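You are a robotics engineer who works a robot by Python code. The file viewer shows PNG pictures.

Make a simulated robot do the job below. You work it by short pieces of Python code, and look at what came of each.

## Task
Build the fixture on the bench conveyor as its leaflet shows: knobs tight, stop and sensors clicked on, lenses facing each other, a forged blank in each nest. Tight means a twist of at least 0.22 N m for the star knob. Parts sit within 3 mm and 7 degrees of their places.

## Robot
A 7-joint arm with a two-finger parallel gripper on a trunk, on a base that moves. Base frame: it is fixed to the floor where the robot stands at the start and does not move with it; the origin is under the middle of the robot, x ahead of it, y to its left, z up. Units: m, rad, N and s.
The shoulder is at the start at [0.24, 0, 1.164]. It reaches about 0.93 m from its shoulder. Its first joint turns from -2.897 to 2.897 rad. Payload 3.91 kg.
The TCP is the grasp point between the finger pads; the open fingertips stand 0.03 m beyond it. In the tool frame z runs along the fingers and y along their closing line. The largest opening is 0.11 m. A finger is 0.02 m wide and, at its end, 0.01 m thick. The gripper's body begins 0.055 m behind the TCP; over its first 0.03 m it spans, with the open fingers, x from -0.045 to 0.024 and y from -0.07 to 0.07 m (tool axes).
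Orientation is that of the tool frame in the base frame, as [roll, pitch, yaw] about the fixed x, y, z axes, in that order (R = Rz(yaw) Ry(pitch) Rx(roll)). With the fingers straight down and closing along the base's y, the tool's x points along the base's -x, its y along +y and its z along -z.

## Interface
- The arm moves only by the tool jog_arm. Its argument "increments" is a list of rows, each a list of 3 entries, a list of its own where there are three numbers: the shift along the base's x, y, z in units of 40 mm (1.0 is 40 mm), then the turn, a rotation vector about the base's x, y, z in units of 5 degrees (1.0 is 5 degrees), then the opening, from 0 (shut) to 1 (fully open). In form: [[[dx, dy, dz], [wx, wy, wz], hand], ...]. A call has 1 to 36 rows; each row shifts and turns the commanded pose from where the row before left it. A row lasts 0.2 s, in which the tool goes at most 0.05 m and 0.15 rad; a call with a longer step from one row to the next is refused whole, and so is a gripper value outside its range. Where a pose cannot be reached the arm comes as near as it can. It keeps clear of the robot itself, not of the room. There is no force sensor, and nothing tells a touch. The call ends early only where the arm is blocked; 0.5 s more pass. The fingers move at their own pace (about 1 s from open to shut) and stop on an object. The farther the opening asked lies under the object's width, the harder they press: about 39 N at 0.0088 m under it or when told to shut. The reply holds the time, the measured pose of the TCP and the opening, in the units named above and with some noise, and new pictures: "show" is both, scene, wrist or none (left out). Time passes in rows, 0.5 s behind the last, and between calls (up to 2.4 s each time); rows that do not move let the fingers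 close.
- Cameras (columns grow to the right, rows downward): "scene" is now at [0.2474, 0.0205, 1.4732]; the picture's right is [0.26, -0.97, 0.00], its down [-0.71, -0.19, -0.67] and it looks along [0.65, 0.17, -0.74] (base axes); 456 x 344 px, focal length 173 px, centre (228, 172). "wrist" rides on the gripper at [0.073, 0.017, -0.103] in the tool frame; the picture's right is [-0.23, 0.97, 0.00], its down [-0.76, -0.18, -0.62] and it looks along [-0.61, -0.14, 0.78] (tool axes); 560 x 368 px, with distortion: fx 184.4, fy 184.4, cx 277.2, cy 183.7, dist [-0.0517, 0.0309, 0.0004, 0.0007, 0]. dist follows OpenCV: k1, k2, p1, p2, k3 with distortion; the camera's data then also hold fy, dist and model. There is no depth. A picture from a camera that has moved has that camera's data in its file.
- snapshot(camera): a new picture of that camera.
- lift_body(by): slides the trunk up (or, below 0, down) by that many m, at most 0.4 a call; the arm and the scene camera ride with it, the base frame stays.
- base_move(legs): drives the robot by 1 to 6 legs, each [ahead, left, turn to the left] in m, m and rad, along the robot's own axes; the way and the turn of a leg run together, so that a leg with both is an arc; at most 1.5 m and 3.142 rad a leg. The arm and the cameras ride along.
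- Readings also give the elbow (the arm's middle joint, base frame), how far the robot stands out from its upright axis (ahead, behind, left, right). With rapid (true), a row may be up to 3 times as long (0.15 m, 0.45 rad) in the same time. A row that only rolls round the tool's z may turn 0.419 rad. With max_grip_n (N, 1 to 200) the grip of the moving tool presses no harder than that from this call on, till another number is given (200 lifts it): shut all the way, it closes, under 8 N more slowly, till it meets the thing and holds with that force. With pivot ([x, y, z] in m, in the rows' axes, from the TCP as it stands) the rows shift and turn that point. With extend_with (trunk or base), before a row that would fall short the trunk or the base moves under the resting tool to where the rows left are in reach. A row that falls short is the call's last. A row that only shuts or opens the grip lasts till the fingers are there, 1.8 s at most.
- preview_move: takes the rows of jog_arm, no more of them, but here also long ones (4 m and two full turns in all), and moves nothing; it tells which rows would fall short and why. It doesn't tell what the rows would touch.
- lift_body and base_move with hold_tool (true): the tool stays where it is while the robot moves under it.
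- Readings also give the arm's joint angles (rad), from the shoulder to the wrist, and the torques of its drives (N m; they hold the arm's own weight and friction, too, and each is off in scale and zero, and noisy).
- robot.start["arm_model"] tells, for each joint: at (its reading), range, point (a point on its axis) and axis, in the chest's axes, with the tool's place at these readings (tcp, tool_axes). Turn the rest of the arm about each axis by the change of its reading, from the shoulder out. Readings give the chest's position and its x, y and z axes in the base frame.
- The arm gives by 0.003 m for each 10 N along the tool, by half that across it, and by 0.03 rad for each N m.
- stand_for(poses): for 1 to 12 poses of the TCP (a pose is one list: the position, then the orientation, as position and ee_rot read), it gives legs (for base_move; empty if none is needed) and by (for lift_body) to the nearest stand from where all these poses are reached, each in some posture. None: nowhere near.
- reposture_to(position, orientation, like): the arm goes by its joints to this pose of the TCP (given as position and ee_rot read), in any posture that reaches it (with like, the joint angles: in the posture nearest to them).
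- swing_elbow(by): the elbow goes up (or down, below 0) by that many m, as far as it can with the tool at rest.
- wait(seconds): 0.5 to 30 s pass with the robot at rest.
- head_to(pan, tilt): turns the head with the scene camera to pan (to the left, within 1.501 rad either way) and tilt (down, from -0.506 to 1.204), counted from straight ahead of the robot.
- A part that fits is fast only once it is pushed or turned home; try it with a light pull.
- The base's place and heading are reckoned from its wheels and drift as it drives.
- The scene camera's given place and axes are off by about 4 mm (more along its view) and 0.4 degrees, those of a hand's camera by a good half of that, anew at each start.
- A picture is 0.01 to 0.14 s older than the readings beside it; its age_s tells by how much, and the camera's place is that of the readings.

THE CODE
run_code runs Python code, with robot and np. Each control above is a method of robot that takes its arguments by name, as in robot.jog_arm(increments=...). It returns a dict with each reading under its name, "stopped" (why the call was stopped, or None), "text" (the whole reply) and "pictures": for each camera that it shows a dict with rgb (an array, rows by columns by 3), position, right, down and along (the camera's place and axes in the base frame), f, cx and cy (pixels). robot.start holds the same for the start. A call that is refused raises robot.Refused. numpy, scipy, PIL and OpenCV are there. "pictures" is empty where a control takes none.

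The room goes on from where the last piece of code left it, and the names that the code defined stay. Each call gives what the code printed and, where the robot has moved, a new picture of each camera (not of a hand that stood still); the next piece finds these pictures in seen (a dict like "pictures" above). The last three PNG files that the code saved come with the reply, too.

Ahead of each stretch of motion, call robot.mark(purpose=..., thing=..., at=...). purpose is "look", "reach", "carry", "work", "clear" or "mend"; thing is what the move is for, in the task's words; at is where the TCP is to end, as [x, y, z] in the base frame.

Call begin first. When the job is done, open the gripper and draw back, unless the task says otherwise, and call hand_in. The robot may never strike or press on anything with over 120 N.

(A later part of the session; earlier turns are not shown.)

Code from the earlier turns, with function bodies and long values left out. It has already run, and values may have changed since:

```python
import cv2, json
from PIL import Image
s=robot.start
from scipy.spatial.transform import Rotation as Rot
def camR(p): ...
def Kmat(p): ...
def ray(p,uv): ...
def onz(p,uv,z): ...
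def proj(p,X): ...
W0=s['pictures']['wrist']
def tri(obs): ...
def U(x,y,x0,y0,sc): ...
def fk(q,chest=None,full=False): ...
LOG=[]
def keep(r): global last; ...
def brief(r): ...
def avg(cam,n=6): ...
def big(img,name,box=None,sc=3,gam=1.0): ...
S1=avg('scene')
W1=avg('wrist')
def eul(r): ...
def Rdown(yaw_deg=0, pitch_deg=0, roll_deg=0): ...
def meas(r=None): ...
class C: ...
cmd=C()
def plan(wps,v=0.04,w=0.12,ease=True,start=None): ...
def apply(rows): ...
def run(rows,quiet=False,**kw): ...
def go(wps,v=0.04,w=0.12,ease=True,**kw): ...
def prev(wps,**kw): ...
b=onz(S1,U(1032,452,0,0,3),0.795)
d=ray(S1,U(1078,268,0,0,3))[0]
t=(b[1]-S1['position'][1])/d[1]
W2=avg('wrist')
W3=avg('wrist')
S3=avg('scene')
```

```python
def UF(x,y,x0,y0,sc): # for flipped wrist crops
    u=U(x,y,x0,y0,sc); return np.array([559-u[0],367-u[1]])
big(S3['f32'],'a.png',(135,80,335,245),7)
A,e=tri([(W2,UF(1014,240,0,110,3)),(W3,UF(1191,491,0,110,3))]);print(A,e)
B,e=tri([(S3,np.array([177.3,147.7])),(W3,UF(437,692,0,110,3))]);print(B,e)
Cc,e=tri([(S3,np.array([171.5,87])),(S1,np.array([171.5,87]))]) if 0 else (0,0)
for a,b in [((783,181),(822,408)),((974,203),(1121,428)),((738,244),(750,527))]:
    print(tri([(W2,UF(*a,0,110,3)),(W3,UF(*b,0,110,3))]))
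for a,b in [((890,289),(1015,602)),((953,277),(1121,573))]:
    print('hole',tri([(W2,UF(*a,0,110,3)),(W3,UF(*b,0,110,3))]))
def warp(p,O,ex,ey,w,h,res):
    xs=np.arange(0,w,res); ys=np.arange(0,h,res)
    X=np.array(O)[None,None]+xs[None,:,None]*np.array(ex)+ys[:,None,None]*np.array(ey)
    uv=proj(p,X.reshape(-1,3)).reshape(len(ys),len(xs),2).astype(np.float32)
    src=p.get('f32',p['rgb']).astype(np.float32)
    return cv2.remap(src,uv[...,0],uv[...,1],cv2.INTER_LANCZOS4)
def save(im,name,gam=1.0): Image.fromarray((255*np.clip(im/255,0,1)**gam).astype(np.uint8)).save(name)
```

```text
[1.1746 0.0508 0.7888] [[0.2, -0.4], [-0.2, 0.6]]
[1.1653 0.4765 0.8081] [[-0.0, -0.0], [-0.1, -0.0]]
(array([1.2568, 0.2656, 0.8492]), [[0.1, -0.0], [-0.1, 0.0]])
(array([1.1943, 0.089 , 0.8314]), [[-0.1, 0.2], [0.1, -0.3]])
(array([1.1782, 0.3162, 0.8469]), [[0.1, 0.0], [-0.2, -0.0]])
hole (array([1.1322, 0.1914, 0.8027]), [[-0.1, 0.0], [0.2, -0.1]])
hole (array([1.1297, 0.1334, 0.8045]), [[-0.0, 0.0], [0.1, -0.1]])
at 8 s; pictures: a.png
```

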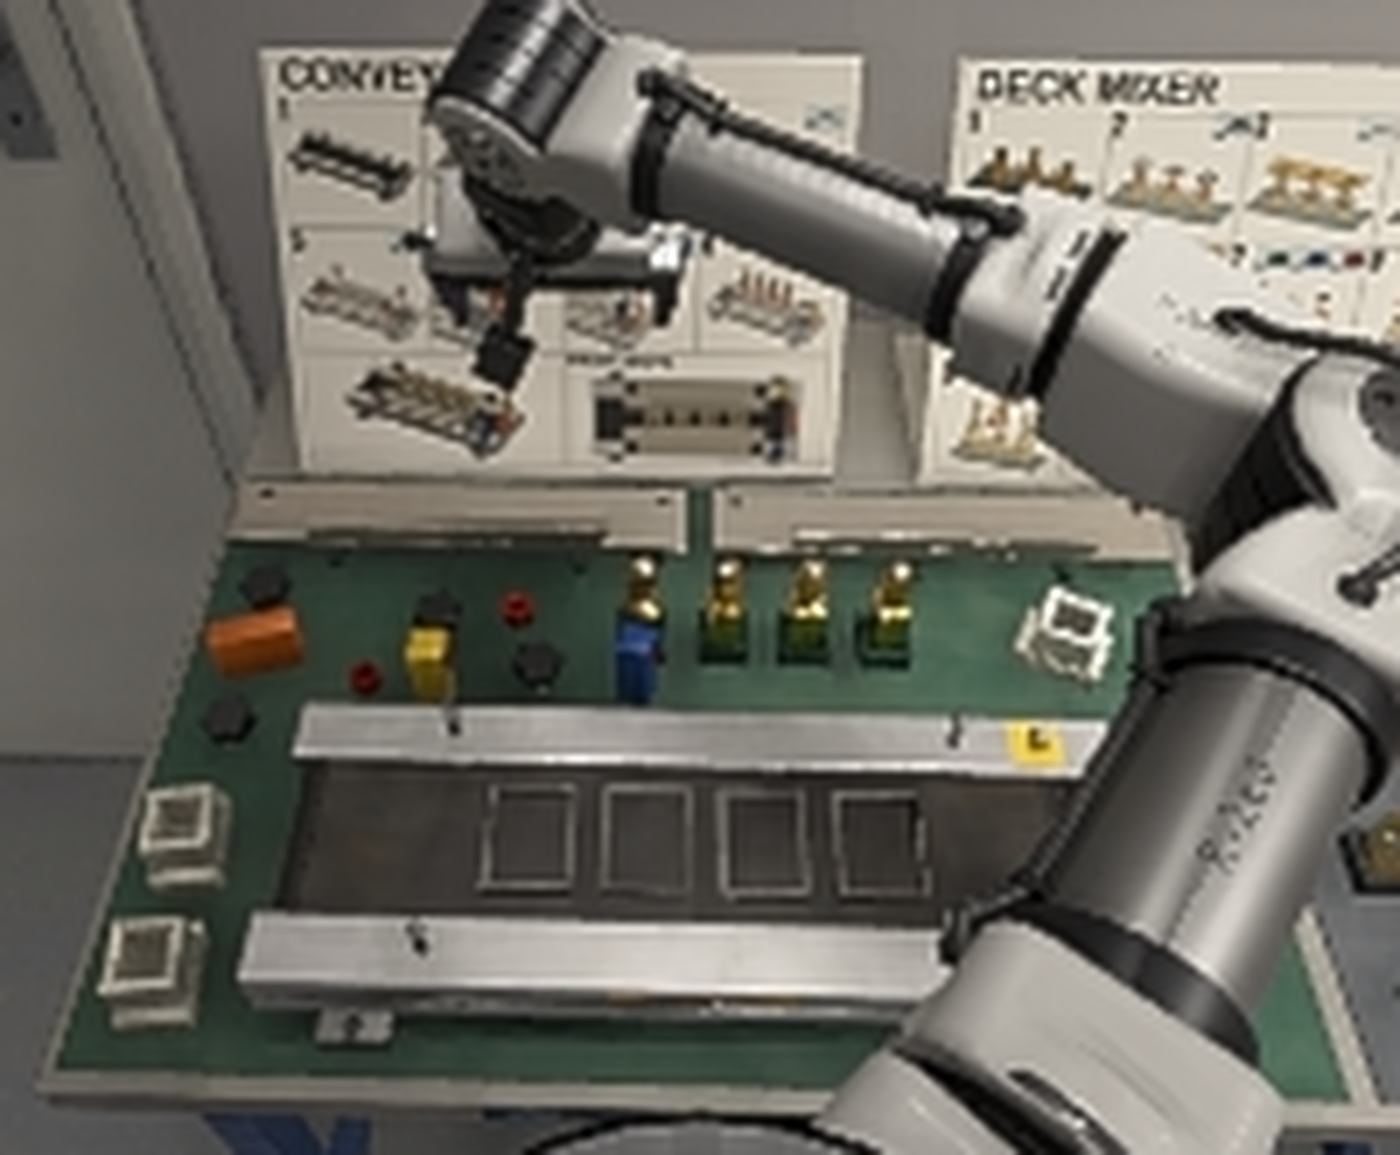

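```python
go([([1.20,0.25,1.025],Rdown(0,50))])
W4=avg('wrist',10); S4=avg('scene')
for a in (30,):
    ey=np.array([-np.sin(np.radians(a)),0,-np.cos(np.radians(a))]); O=np.array([1.172,0.49,0.79])-0.32*ey
    save(warp(W4,O,[0,-1,0],ey,0.45,0.33,0.0003),'a.png')
    save(warp(W3,O,[0,-1,0],ey,0.45,0.33,0.0003),'b.png')
```

```text
t 9.1 pos [1.202  0.2509 1.0251] err mm [2.  0.9 0.1] rot err deg [-0.06  0.21  0.25] open 0.11
   q [0.642, 1.552, -1.562, 1.464, 0.841, -1.025, 1.021] tq [-0.68, 16.33, 10.25, 0.36, -0.69, 0.49, 0.12] elb [0.7725, 0.0089, 1.1564] chz 1.1633
at 9 s; pictures: scene, wrist, a.png, b.png
```

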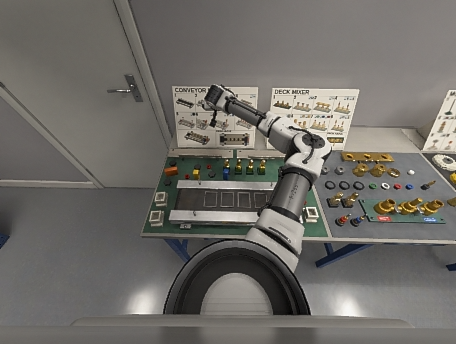

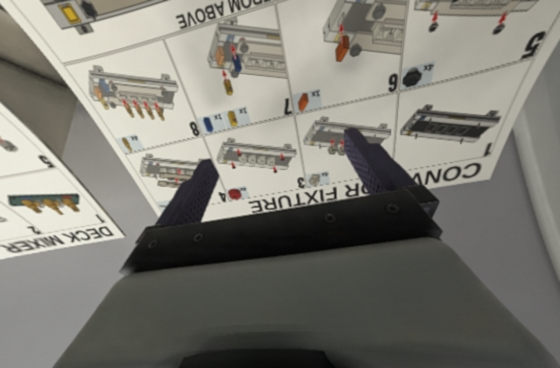

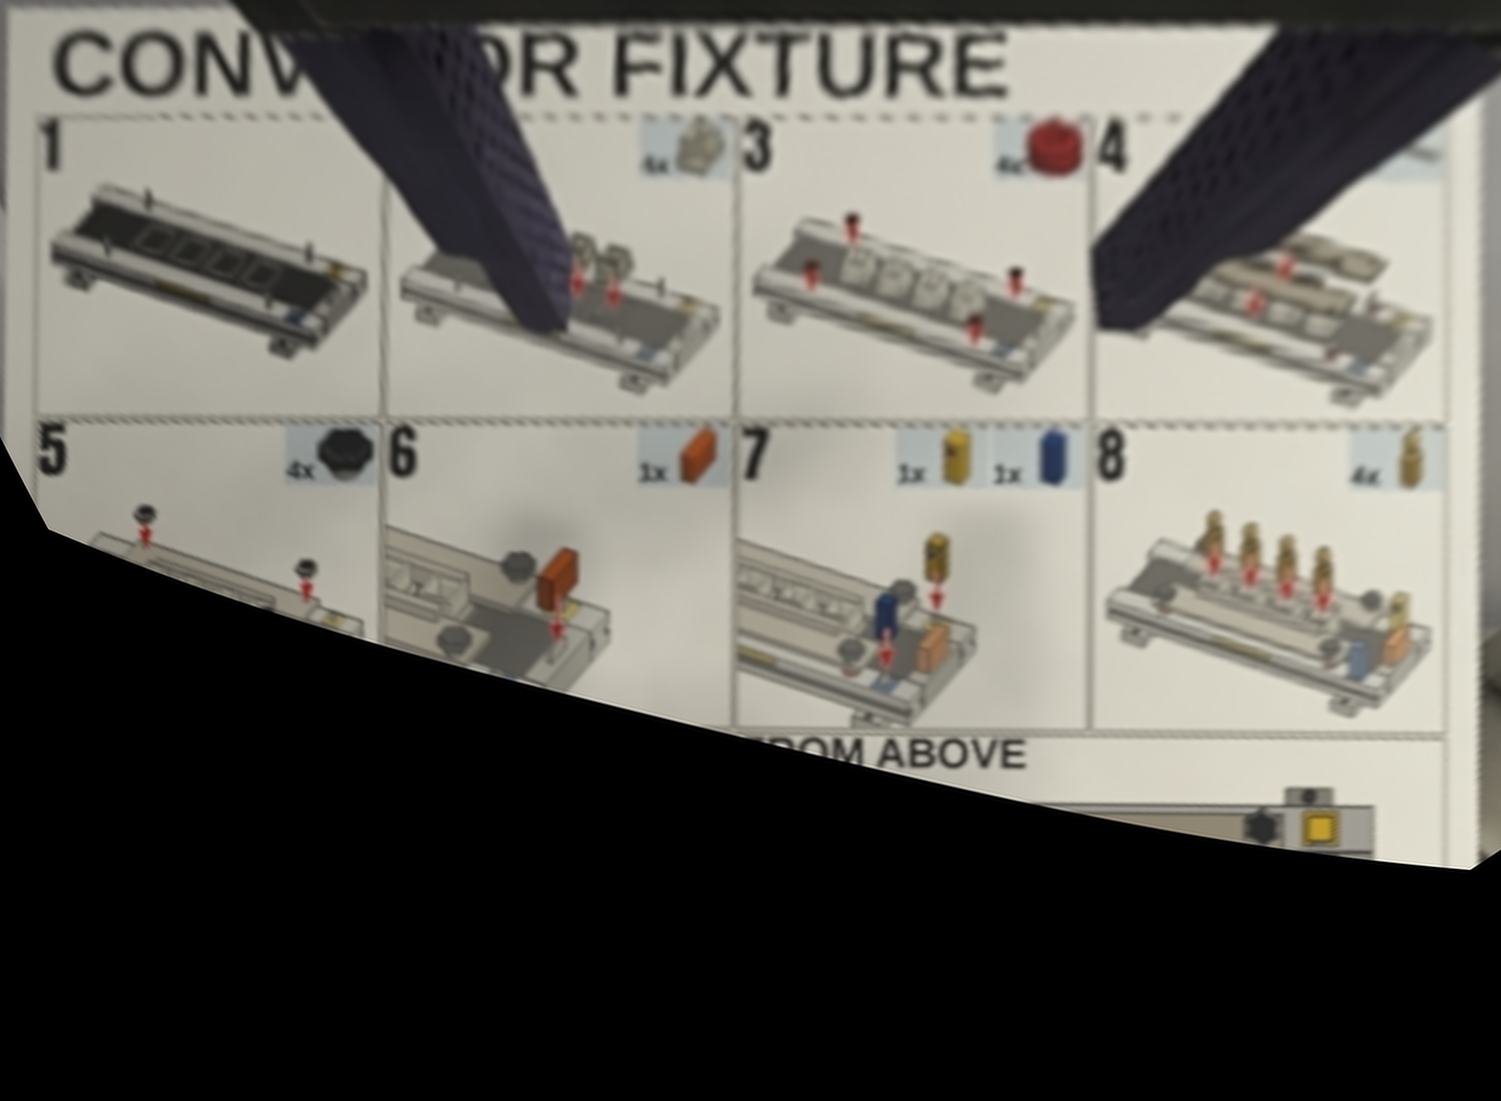

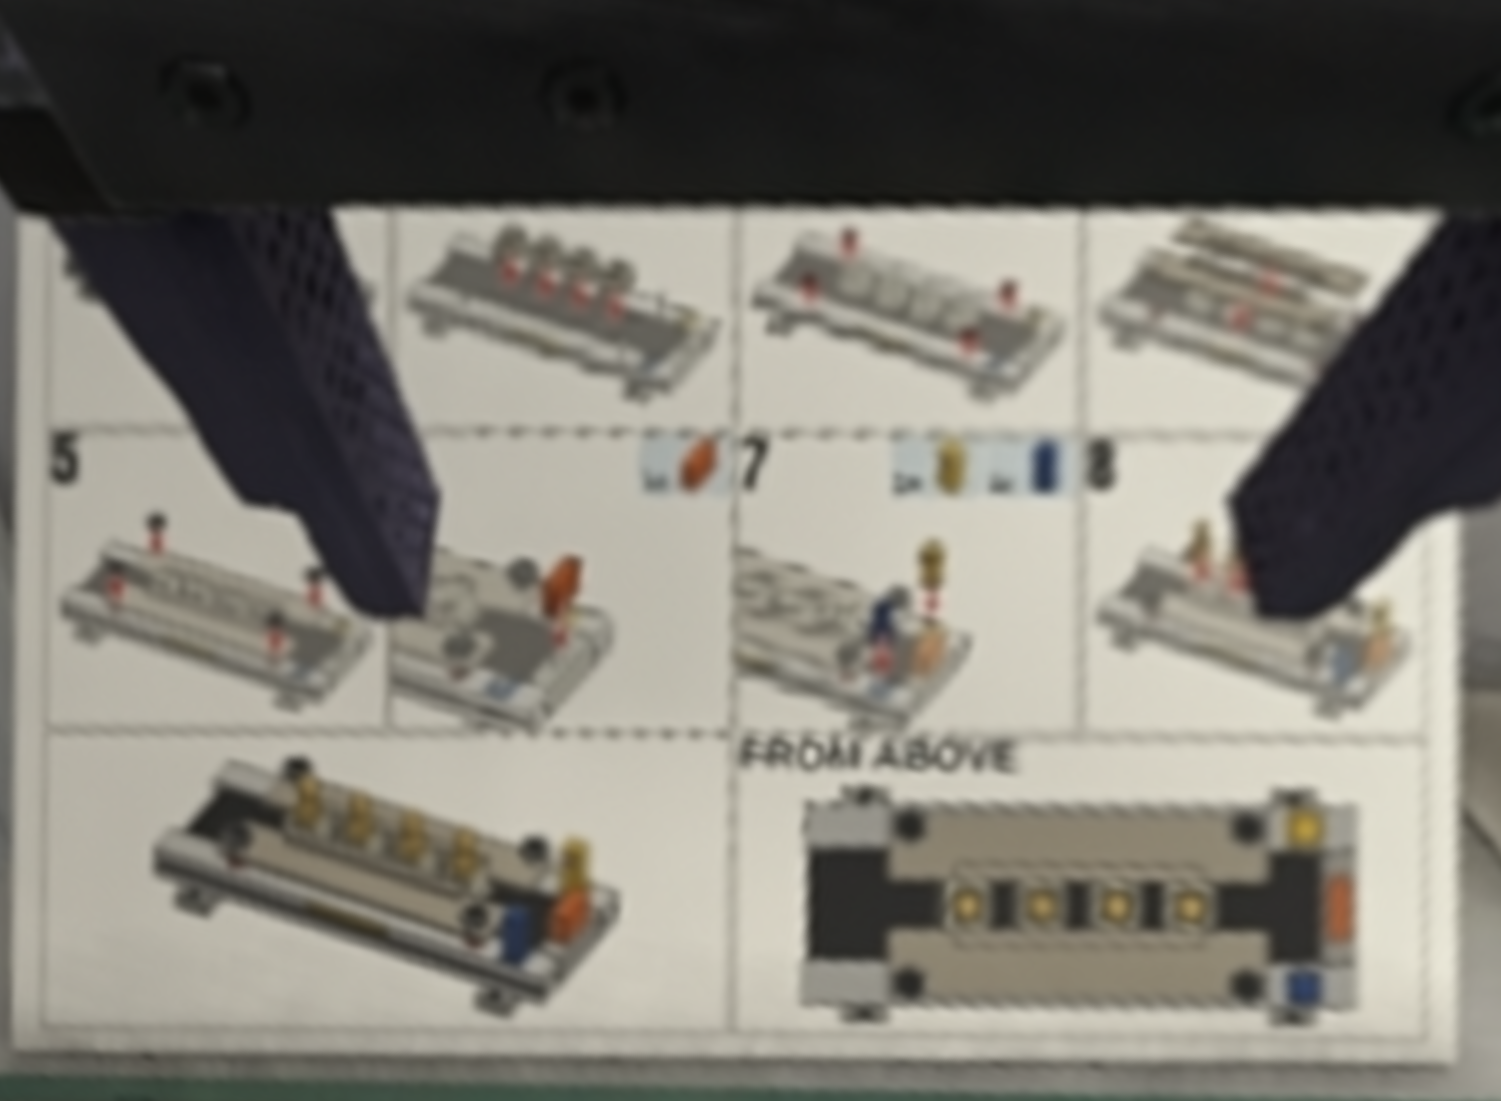

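```python
from PIL import ImageDraw
def ortho(p,z,x0,x1,y0,y1,res=0.0005,name=None,grid=0.02,gam=1.0,marks=None,gain=1.0):
    # up = +x, left = +y
    im=warp(p,[x1,y1,z],[0,-1,0],[-1,0,0],y1-y0,x1-x0,res)
    I=Image.fromarray((255*np.clip(gain*im/255,0,1)**gam).astype(np.uint8)); D=ImageDraw.Draw(I,'RGBA')
    if grid:
        for x in np.arange(np.ceil(x0/grid-1e-6)*grid,x1,grid):
            v=(x1-x)/res; D.line([(0,v),(I.width,v)],fill=(0,255,255,50)); D.text((2,v-11),'%.3f'%x,fill=(255,255,0,255))
        for y in np.arange(np.ceil(y0/grid-1e-6)*grid,y1,grid):
            u=(y1-y)/res; D.line([(u,0),(u,I.height)],fill=(0,255,255,50)); D.text((u+2,2),'%.3f'%y,fill=(255,255,0,255))
    if marks is not None:
        for m in marks:
            u=(y1-m[1])/res; v=(x1-m[0])/res; D.line([(u-6,v),(u+6,v)],fill=(255,0,255,255)); D.line([(u,v-6),(u,v+6)],fill=(255,0,255,255))
    if name: I.save(name)
    return I
ortho(W2,0.79,0.85,1.18,-0.2,0.55,0.0005,'a.png',0.05)
ortho(W1,0.848,0.68,1.0,-0.2,0.55,0.0005,'b.png',0.05)
ortho(S4,0.79,0.65,1.18,-0.2,0.55,0.0005,'c.png',0.05)
for r in LOG[1:]:
    p,R=meas(r)
    print(r['pictures'].keys())
p,R=meas(); print(R.T@(W4['position']-p), R.T@camR(W4))
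print(eul(s['ee_rot']).T@(W0['position']-s['position']), eul(s['ee_rot']).T@camR(W0))
```

```text
dict_keys(['scene'])
dict_keys([])
dict_keys([])
dict_keys([])
[ 0.0747  0.0158 -0.104 ] [[-0.229  -0.7604 -0.6077]
 [ 0.9734 -0.1786 -0.1435]
 [ 0.0006 -0.6244  0.7812]]
[ 0.0723  0.0165 -0.1033] [[-0.2274 -0.7615 -0.607 ]
 [ 0.9737 -0.1783 -0.1409]
 [-0.0009 -0.6231  0.7821]]
at 9 s; pictures: a.png, b.png, c.png
```

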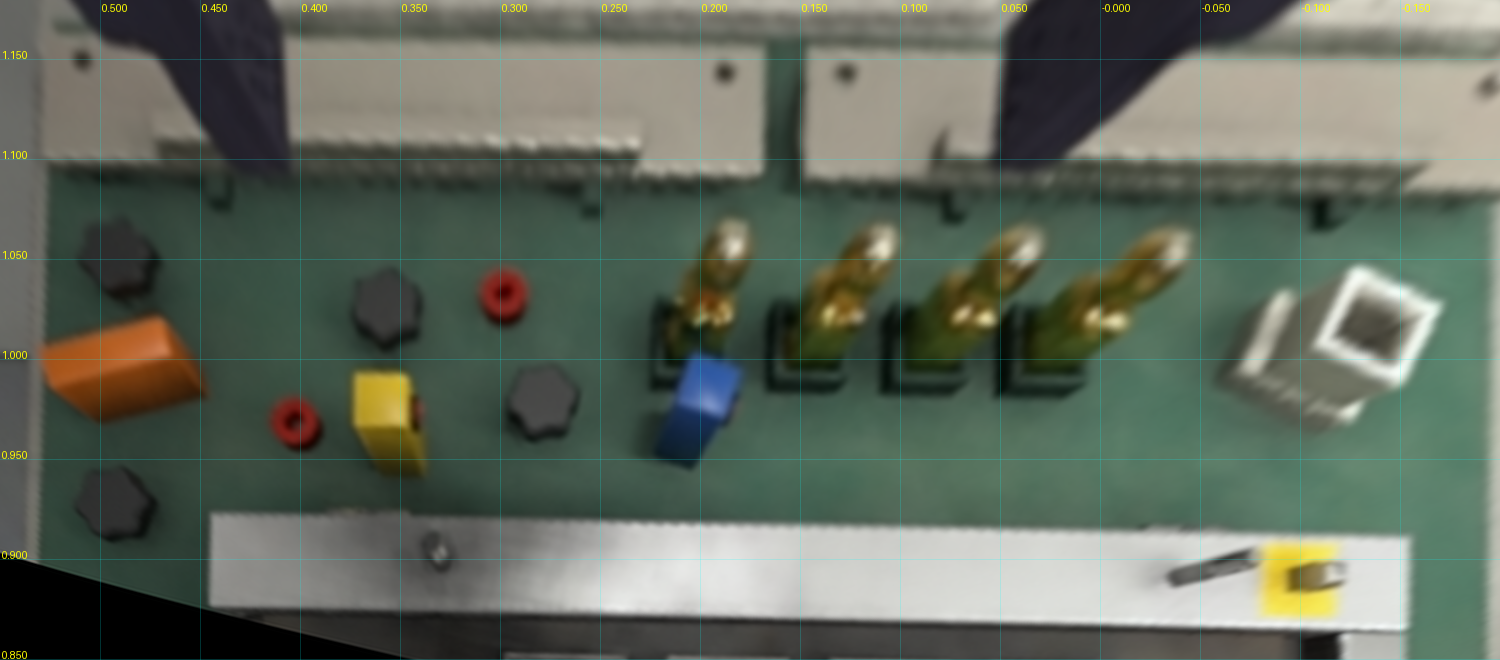

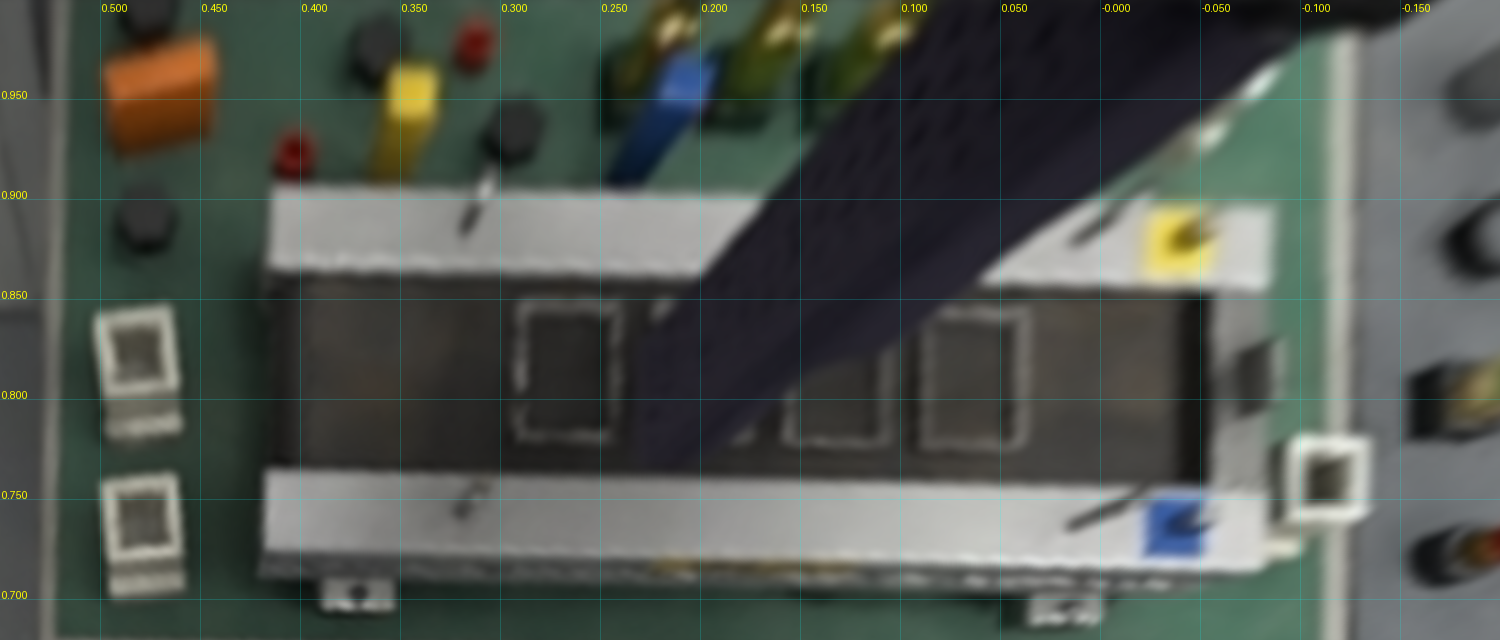

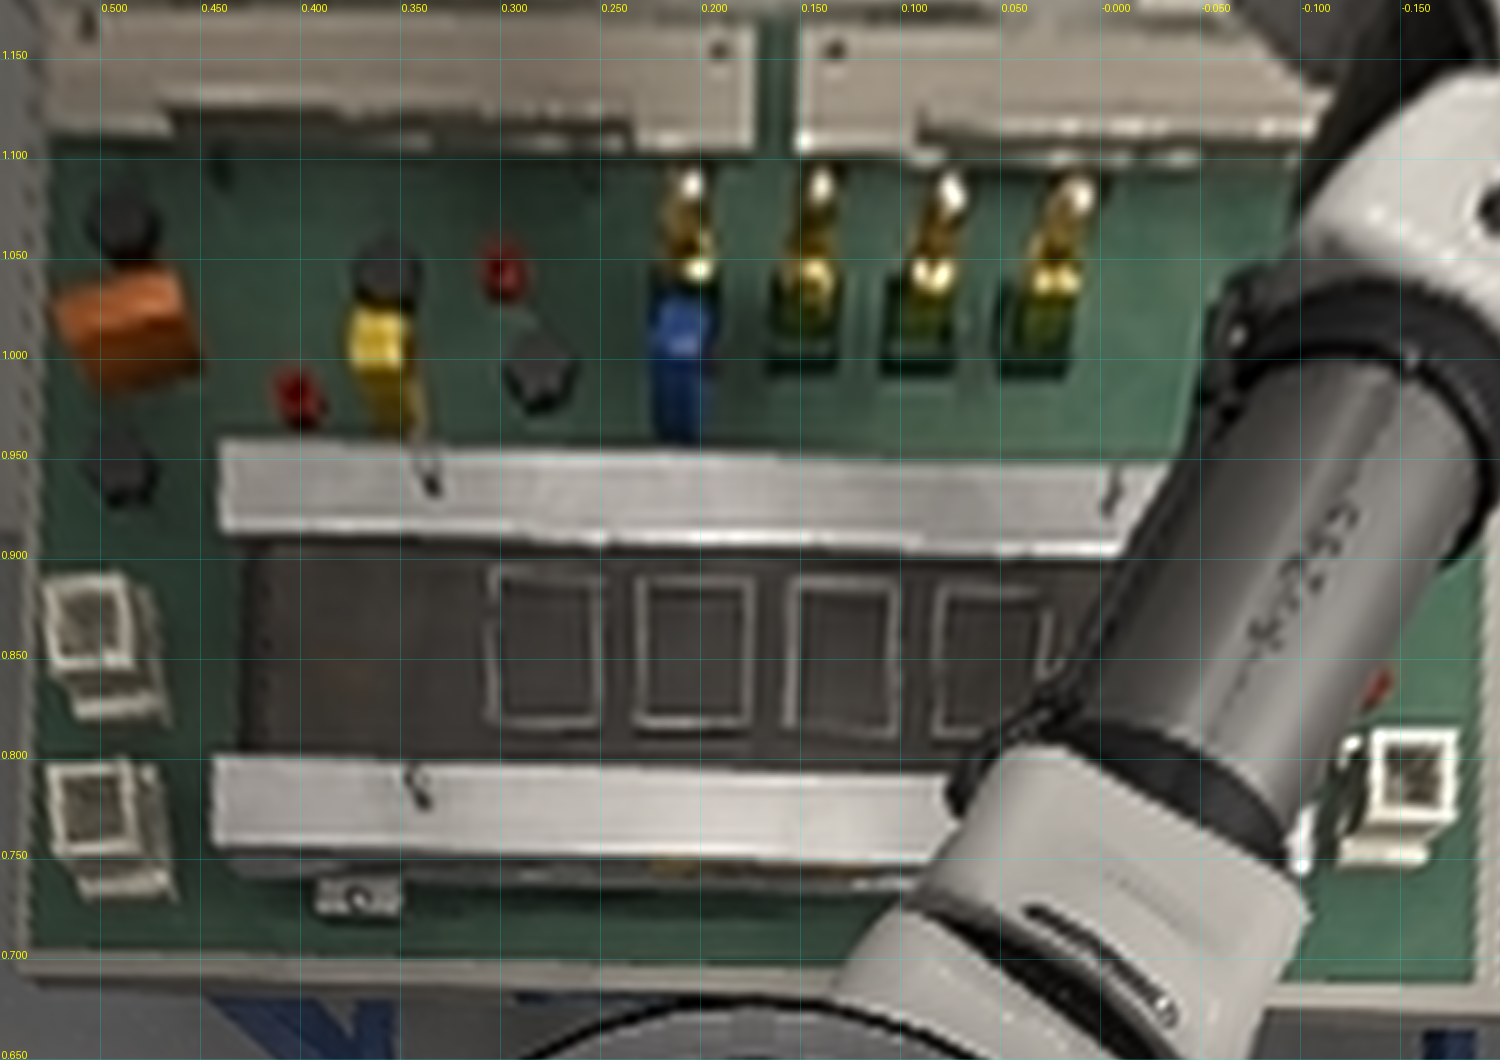

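```python
def vcam(p,X,half,n=700,up=(0,0,1)):
    """virtual pinhole view centred on X, half = half width in m at X"""
    o=np.array(p['position']); a=np.array(X,float)-o; d=np.linalg.norm(a); a/=d
    r=np.cross(a,up); r/=np.linalg.norm(r); dn=np.cross(a,r)
    v={'position':o,'right':r,'down':dn,'along':a,'f':n/2*d/half,'cx':n/2,'cy':n/2}
    im=warp(p,np.array(X)-half*r-half*dn,r,dn,2*half-1e-9,2*half-1e-9,2*half/n)
    v['f32']=im; v['rgb']=np.clip(im,0,255).astype(np.uint8)
    return v
def tile(vs,name,gam=1.0,cols=None):
    ims=[v['f32'] if isinstance(v,dict) else np.asarray(v,np.float32) for v in vs]
    cols=cols or len(ims)
    while len(ims)%cols: ims.append(np.zeros_like(ims[0]))
    save(np.vstack([np.hstack(ims[i:i+cols]) for i in range(0,len(ims),cols)]),name,gam)
tile([vcam(W2,[0.995,-0.09,0.81],0.06,500),vcam(S1,[0.995,-0.09,0.81],0.06,500),vcam(W1,[0.84,0.485,0.81],0.06,500),vcam(W1,[0.75,0.485,0.81],0.06,500),vcam(S1,[0.77,-0.12,0.81],0.06,500),vcam(S4,[0.75,0.485,0.81],0.06,500)],'a.png',cols=3)
ey=np.array([-.5,0,-.866]); O=np.array([1.172,0.49,0.79])-0.32*ey
tile([warp(W4,O+np.array([0,-0.185,0])+0.03*ey,[0,-1,0],ey,0.04,0.03,0.00006),warp(W4,O+np.array([0,-0.08,0])+0.122*ey,[0,-1,0],ey,0.04,0.03,0.00006)],'b.png')
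ortho(W2,0.845,0.76,0.92,-0.1,0.32,0.0003,'c.png',0.02)
```

```text
at 9 s; pictures: a.png, b.png, c.png
```

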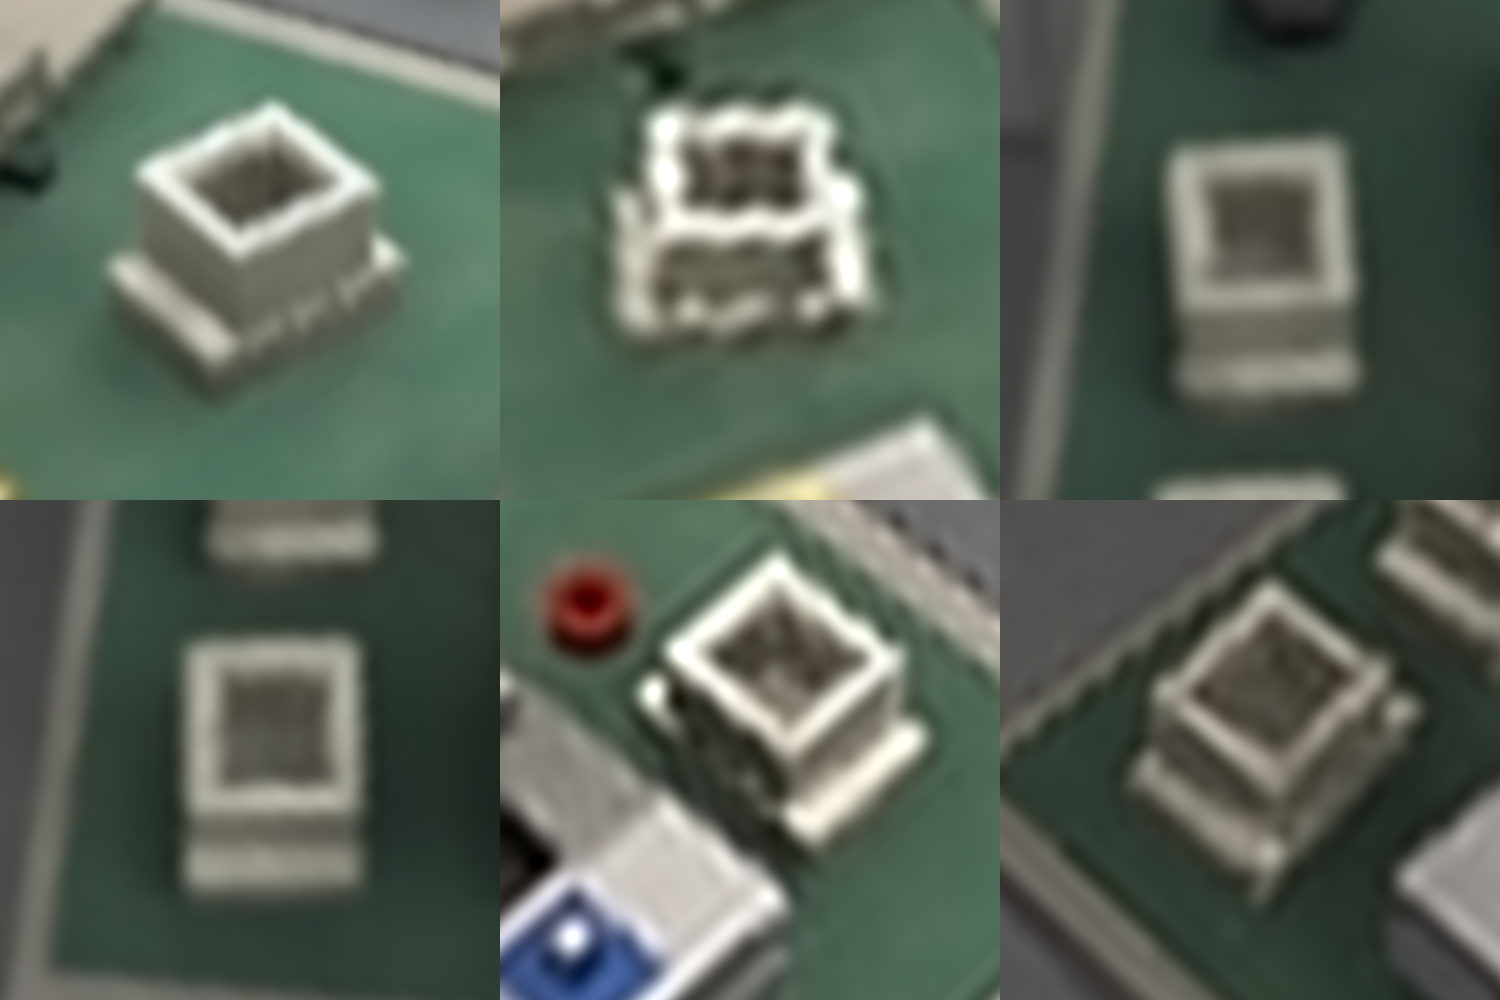

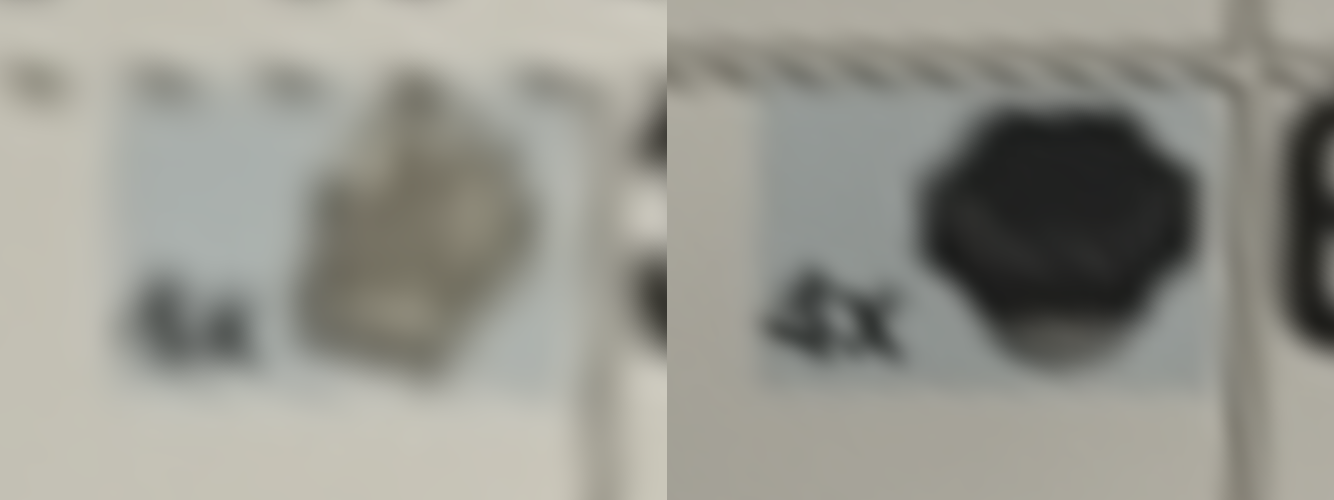

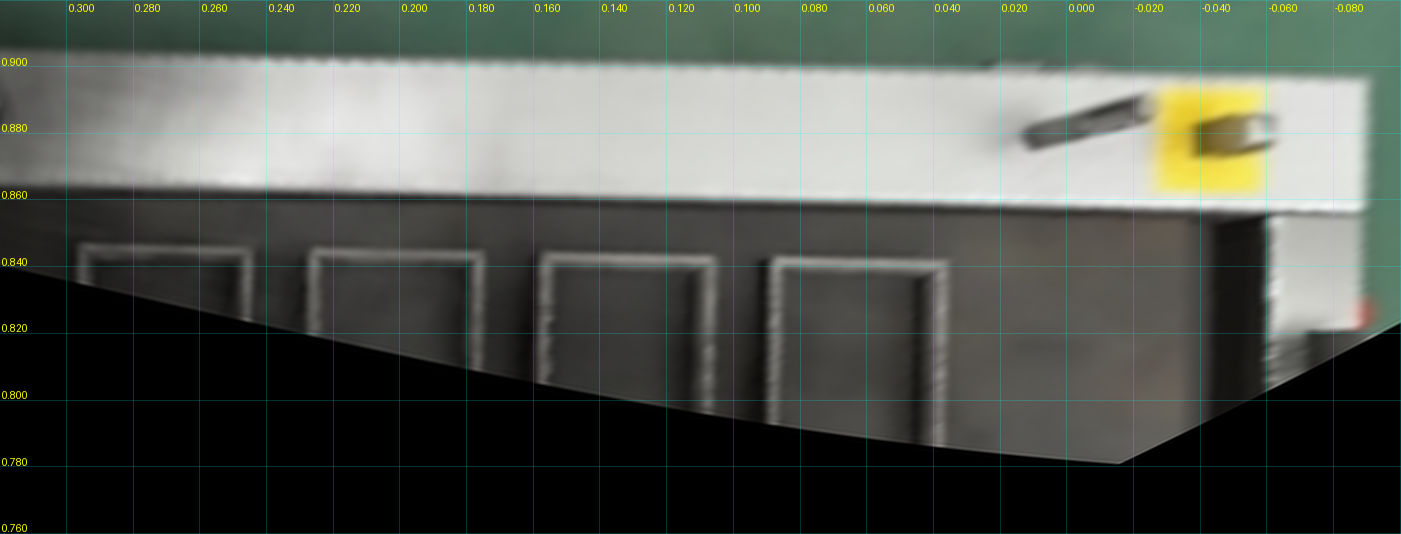

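```python
robot.mark(purpose='reach',thing='nest',at=[0.995,-0.09,0.84])
wp=[([1.08,0.10,1.0],Rdown(25,22),0.10),([0.995,-0.088,0.92],Rdown(63,0),0.085)]
prev(wp)
r=go(wp,show='wrist')
Wa=r['pictures']['wrist']; p,R=meas(); print(R.T@(Wa['position']-p),Wa['position'],Wa['age_s'])
```

```text
every row is in reach
t 12.2 pos [ 0.9954 -0.0866  0.9191] err mm [ 0.4  1.4 -0.9] rot err deg [-0.03  0.18  0.06] open 0.085
   q [1.166, 1.574, -1.674, 1.356, 1.595, -1.473, -0.913] tq [-0.81, 17.44, 9.08, -0.36, -0.08, 0.01, 0.12] elb [0.6379, -0.1211, 1.1583] chz 1.1634
[ 0.0741  0.0168 -0.1025] [ 0.9472 -0.145   1.0218] 0.031
at 12 s; pictures: scene, wrist
```

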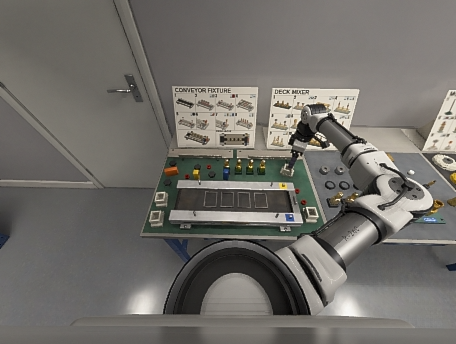

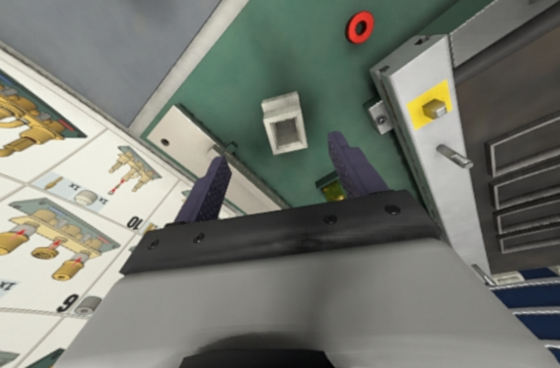

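```python
W5=avg('wrist'); S5=avg('scene'); print(Wa['position'],seen['wrist']['position'],W5['position'],W5['sd'])
print(camR(Wa)-camR(W5), np.abs(Wa['rgb'].astype(float)-W5['f32']).mean())
big(W5['f32'],'a.png',(240,70,340,170),10)
big(W2['f32'],'b.png',(105,125,165,185),16)
big(W5['f32'],'c.png',(330,0,560,290),5)
```

```text
[ 0.9472 -0.145   1.0218] [ 0.9472 -0.145   1.0218] [ 0.9472 -0.145   1.0218] [0. 0. 0.]
[[0. 0. 0.]
 [0. 0. 0.]
 [0. 0. 0.]] 1.287671725369371
at 12 s; pictures: a.png, b.png, c.png
```

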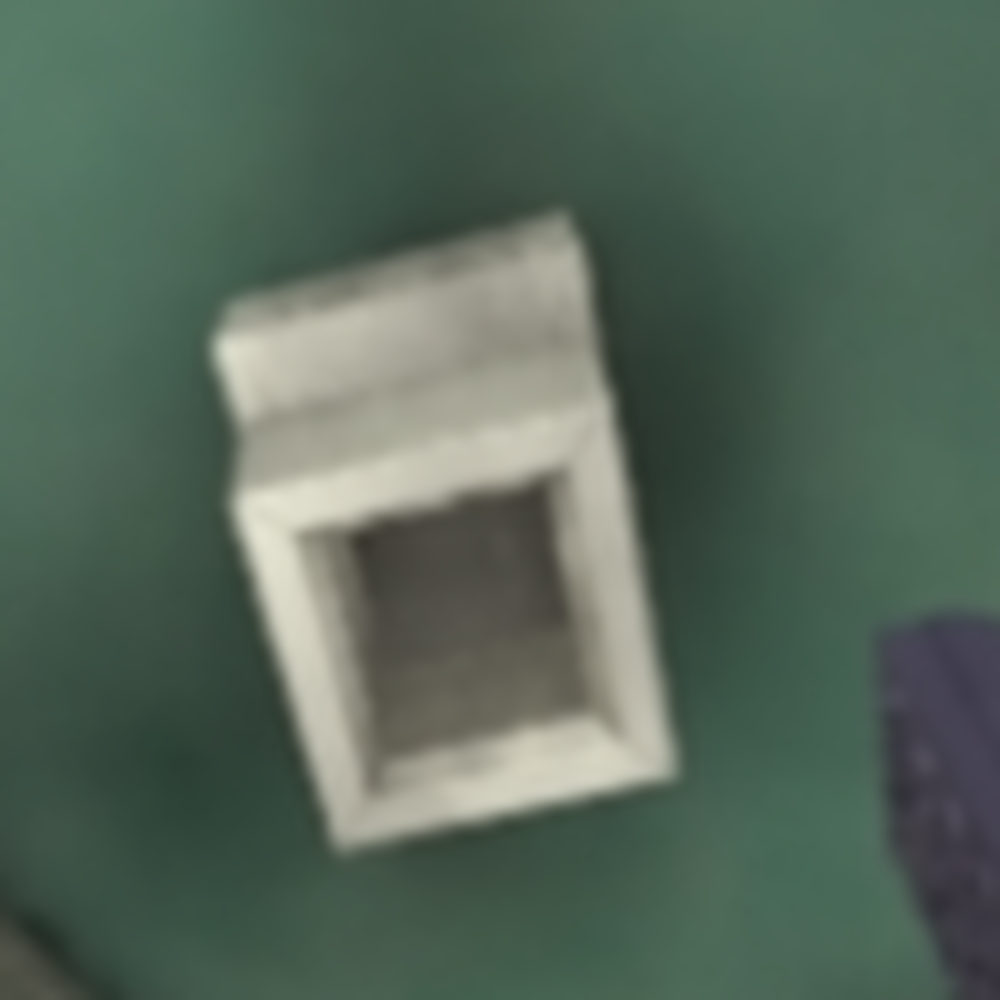

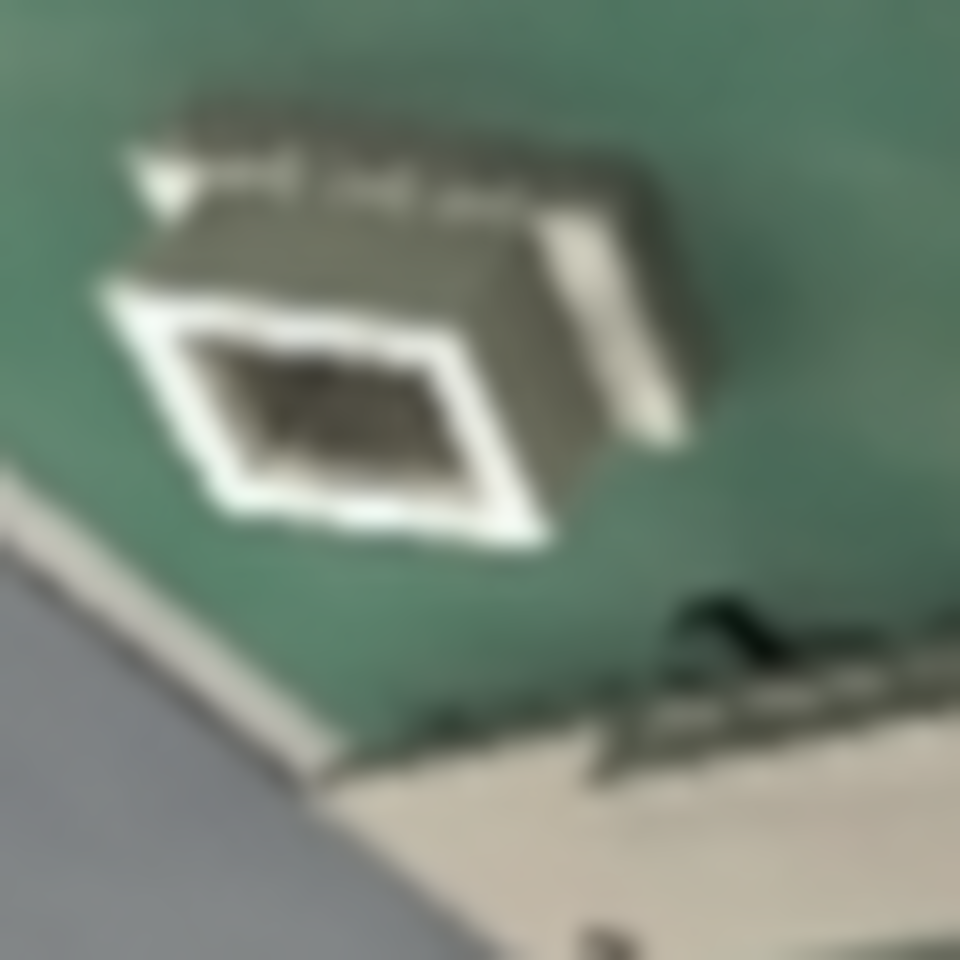

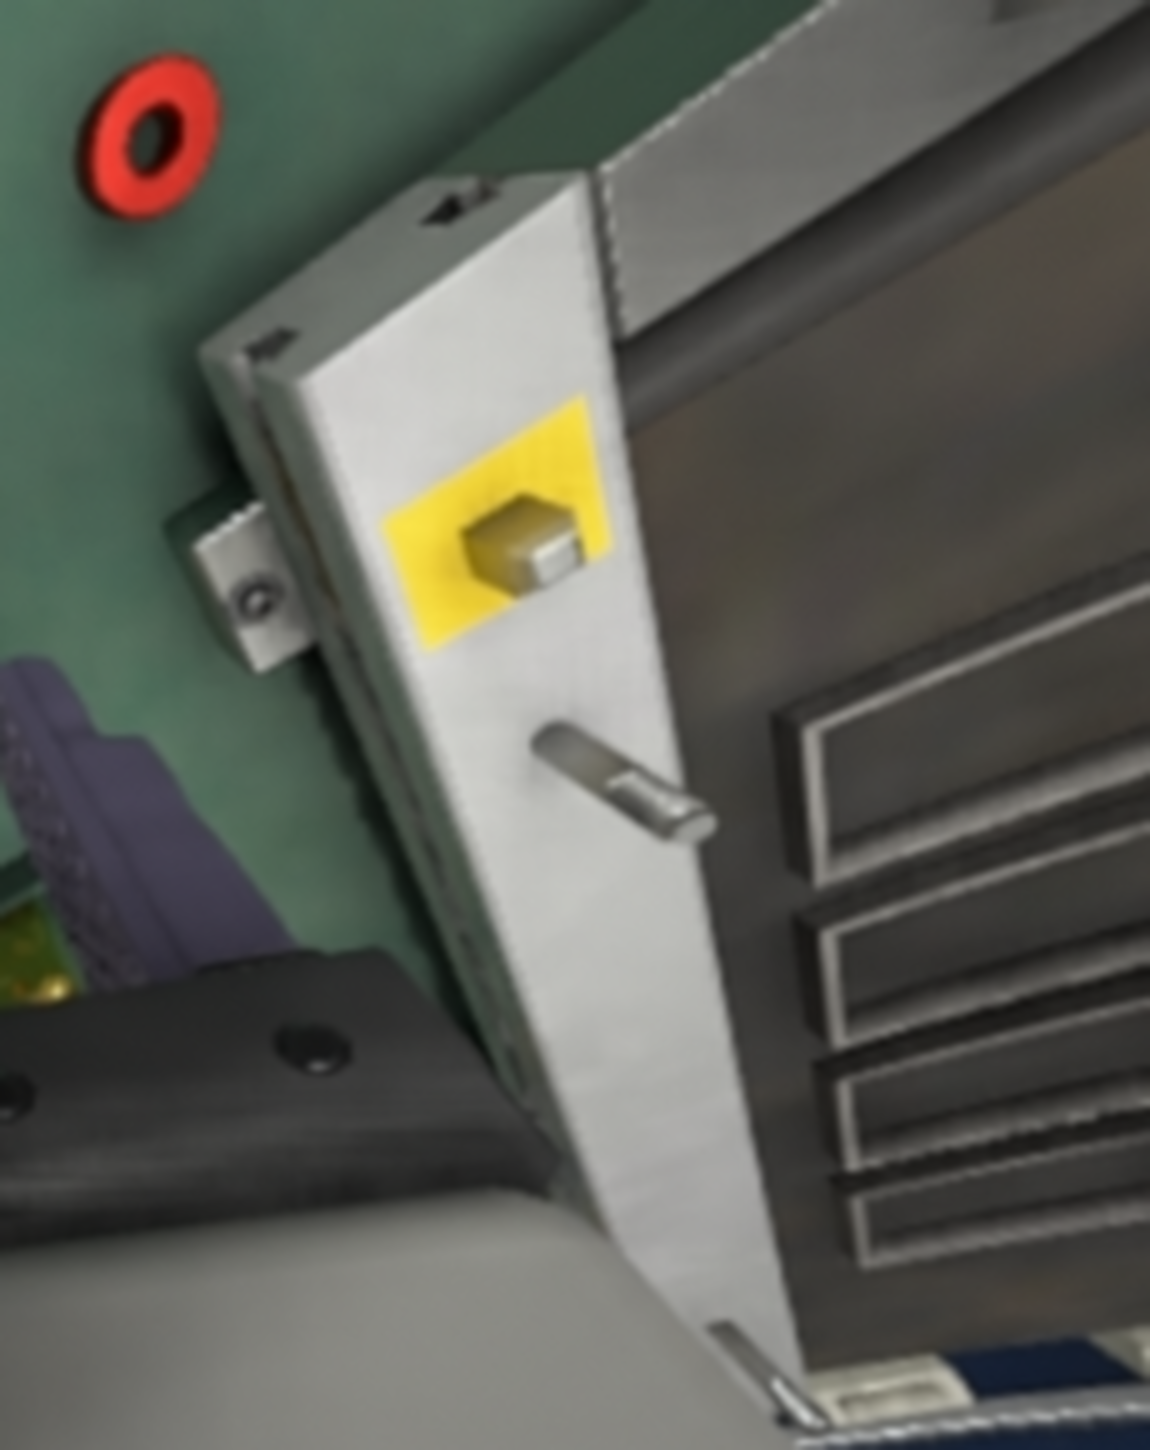

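```python
# nominal camera mount
Rs=[eul(s['ee_rot']).T@camR(W0)]
for r_,W in zip([LOG[1],LOG[2],LOG[3],LOG[4],LOG[5]],[W1,W2,W3,W4,W5]):
    p,R=meas(r_); Rs.append(R.T@camR(W)); print(R.T@(W['position']-p))
RC0=Rot.from_matrix(Rs).mean().as_matrix(); PC0=np.array([0.0732,0.0169,-0.103]); print(RC0)
def toolpose(W):
    W=W.get('raw',W)
    R=Rot.from_matrix(camR(W)).as_matrix()@RC0.T
    return np.array(W['position'])-R@PC0,R
for W in (W1,W2,W3,W4,W5): print(toolpose(W)[0])
HE=np.zeros(6)
def cal(W,he=None):
    he=HE if he is None else he
    raw=W.get('raw',W); p,R=toolpose(raw)
    Rc=R@Rot.from_rotvec(he[3:]).as_matrix()@RC0
    V=dict(raw); V['raw']=raw; V['position']=p+R@(PC0+he[:3]); V['right'],V['down'],V['along']=Rc.T
    V['tp']=p; V['tR']=R
    return V
def T2W(W,X): 
    p,R=toolpose(W); return np.array(X,float)@R.T+p
def show(p,box,sc,segs=(),pts=(),name=None,gam=1.0,gain=1.0,col=(255,0,255,200),ticks=True):
    x0,y0,x1,y1=[int(v) for v in box]
    src=p['f32'] if 'f32' in p else p['rgb'].astype(np.float32)
    M=np.array([[1/sc,0,x0],[0,1/sc,y0]])  # out pixel u -> x0+u/sc
    im=cv2.warpAffine(src,M,((x1-x0)*sc,(y1-y0)*sc),flags=cv2.INTER_LANCZOS4|cv2.WARP_INVERSE_MAP)
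    I=Image.fromarray((255*np.clip(gain*im/255,0,1)**gam).astype(np.uint8)); D=ImageDraw.Draw(I,'RGBA')
    for sg in segs:
        sg=np.array(sg,float)
        if len(sg)==2: sg=np.linspace(sg[0],sg[1],8)
        uv=(proj(p,sg)-[x0,y0])*sc; D.line([tuple(u) for u in uv],fill=col,width=1)
    for X in pts:
        u,v=(proj(p,X)-[x0,y0])*sc; D.line([(u-5,v),(u+5,v)],fill=(0,255,255,255)); D.line([(u,v-5),(u,v+5)],fill=(0,255,255,255))
    if name: I.save(name)
    return I
def P_(u,v,box,sc): return np.array([box[0]+u/sc,box[1]+v/sc])
def fingersegs(W,w):
    sg=[]
    for sgn in(1,-1):
        y=sgn*w/2; y2=sgn*(w/2+0.01)
        for a,b in [((0.01,y,0.03),(0.01,y,-0.03)),((-0.01,y,0.03),(-0.01,y,-0.03)),((0.01,y,0.03),(-0.01,y,0.03)),((0.01,y,0.03),(0.01,y2,0.03)),((0.01,y2,0.03),(0.01,y2,0.0))]:
            sg.append(T2W(W,[a,b]))
    return sg
show(cal(W5),(170,120,400,240),6,fingersegs(W5,0.085),name='a.png',gam=0.6)
show(cal(W3),(150,115,430,240),5,fingersegs(W3,0.11),name='b.png',gam=0.6);
```

```text
[ 0.0731  0.0168 -0.1023]
[ 0.0733  0.0175 -0.1019]
[ 0.0728  0.0173 -0.1021]
[ 0.0747  0.0158 -0.104 ]
[ 0.0741  0.0168 -0.1025]
[[-0.228  -0.7617 -0.6065]
 [ 0.9737 -0.1781 -0.1423]
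 [ 0.0004 -0.6229  0.7823]]
[0.6332 0.4525 1.1796]
[0.9002 0.2706 1.0803]
[1.0712 0.2611 1.0398]
[1.2003 0.2497 1.0248]
[ 0.9949 -0.0875  0.9185]
at 12 s; pictures: a.png, b.png
```

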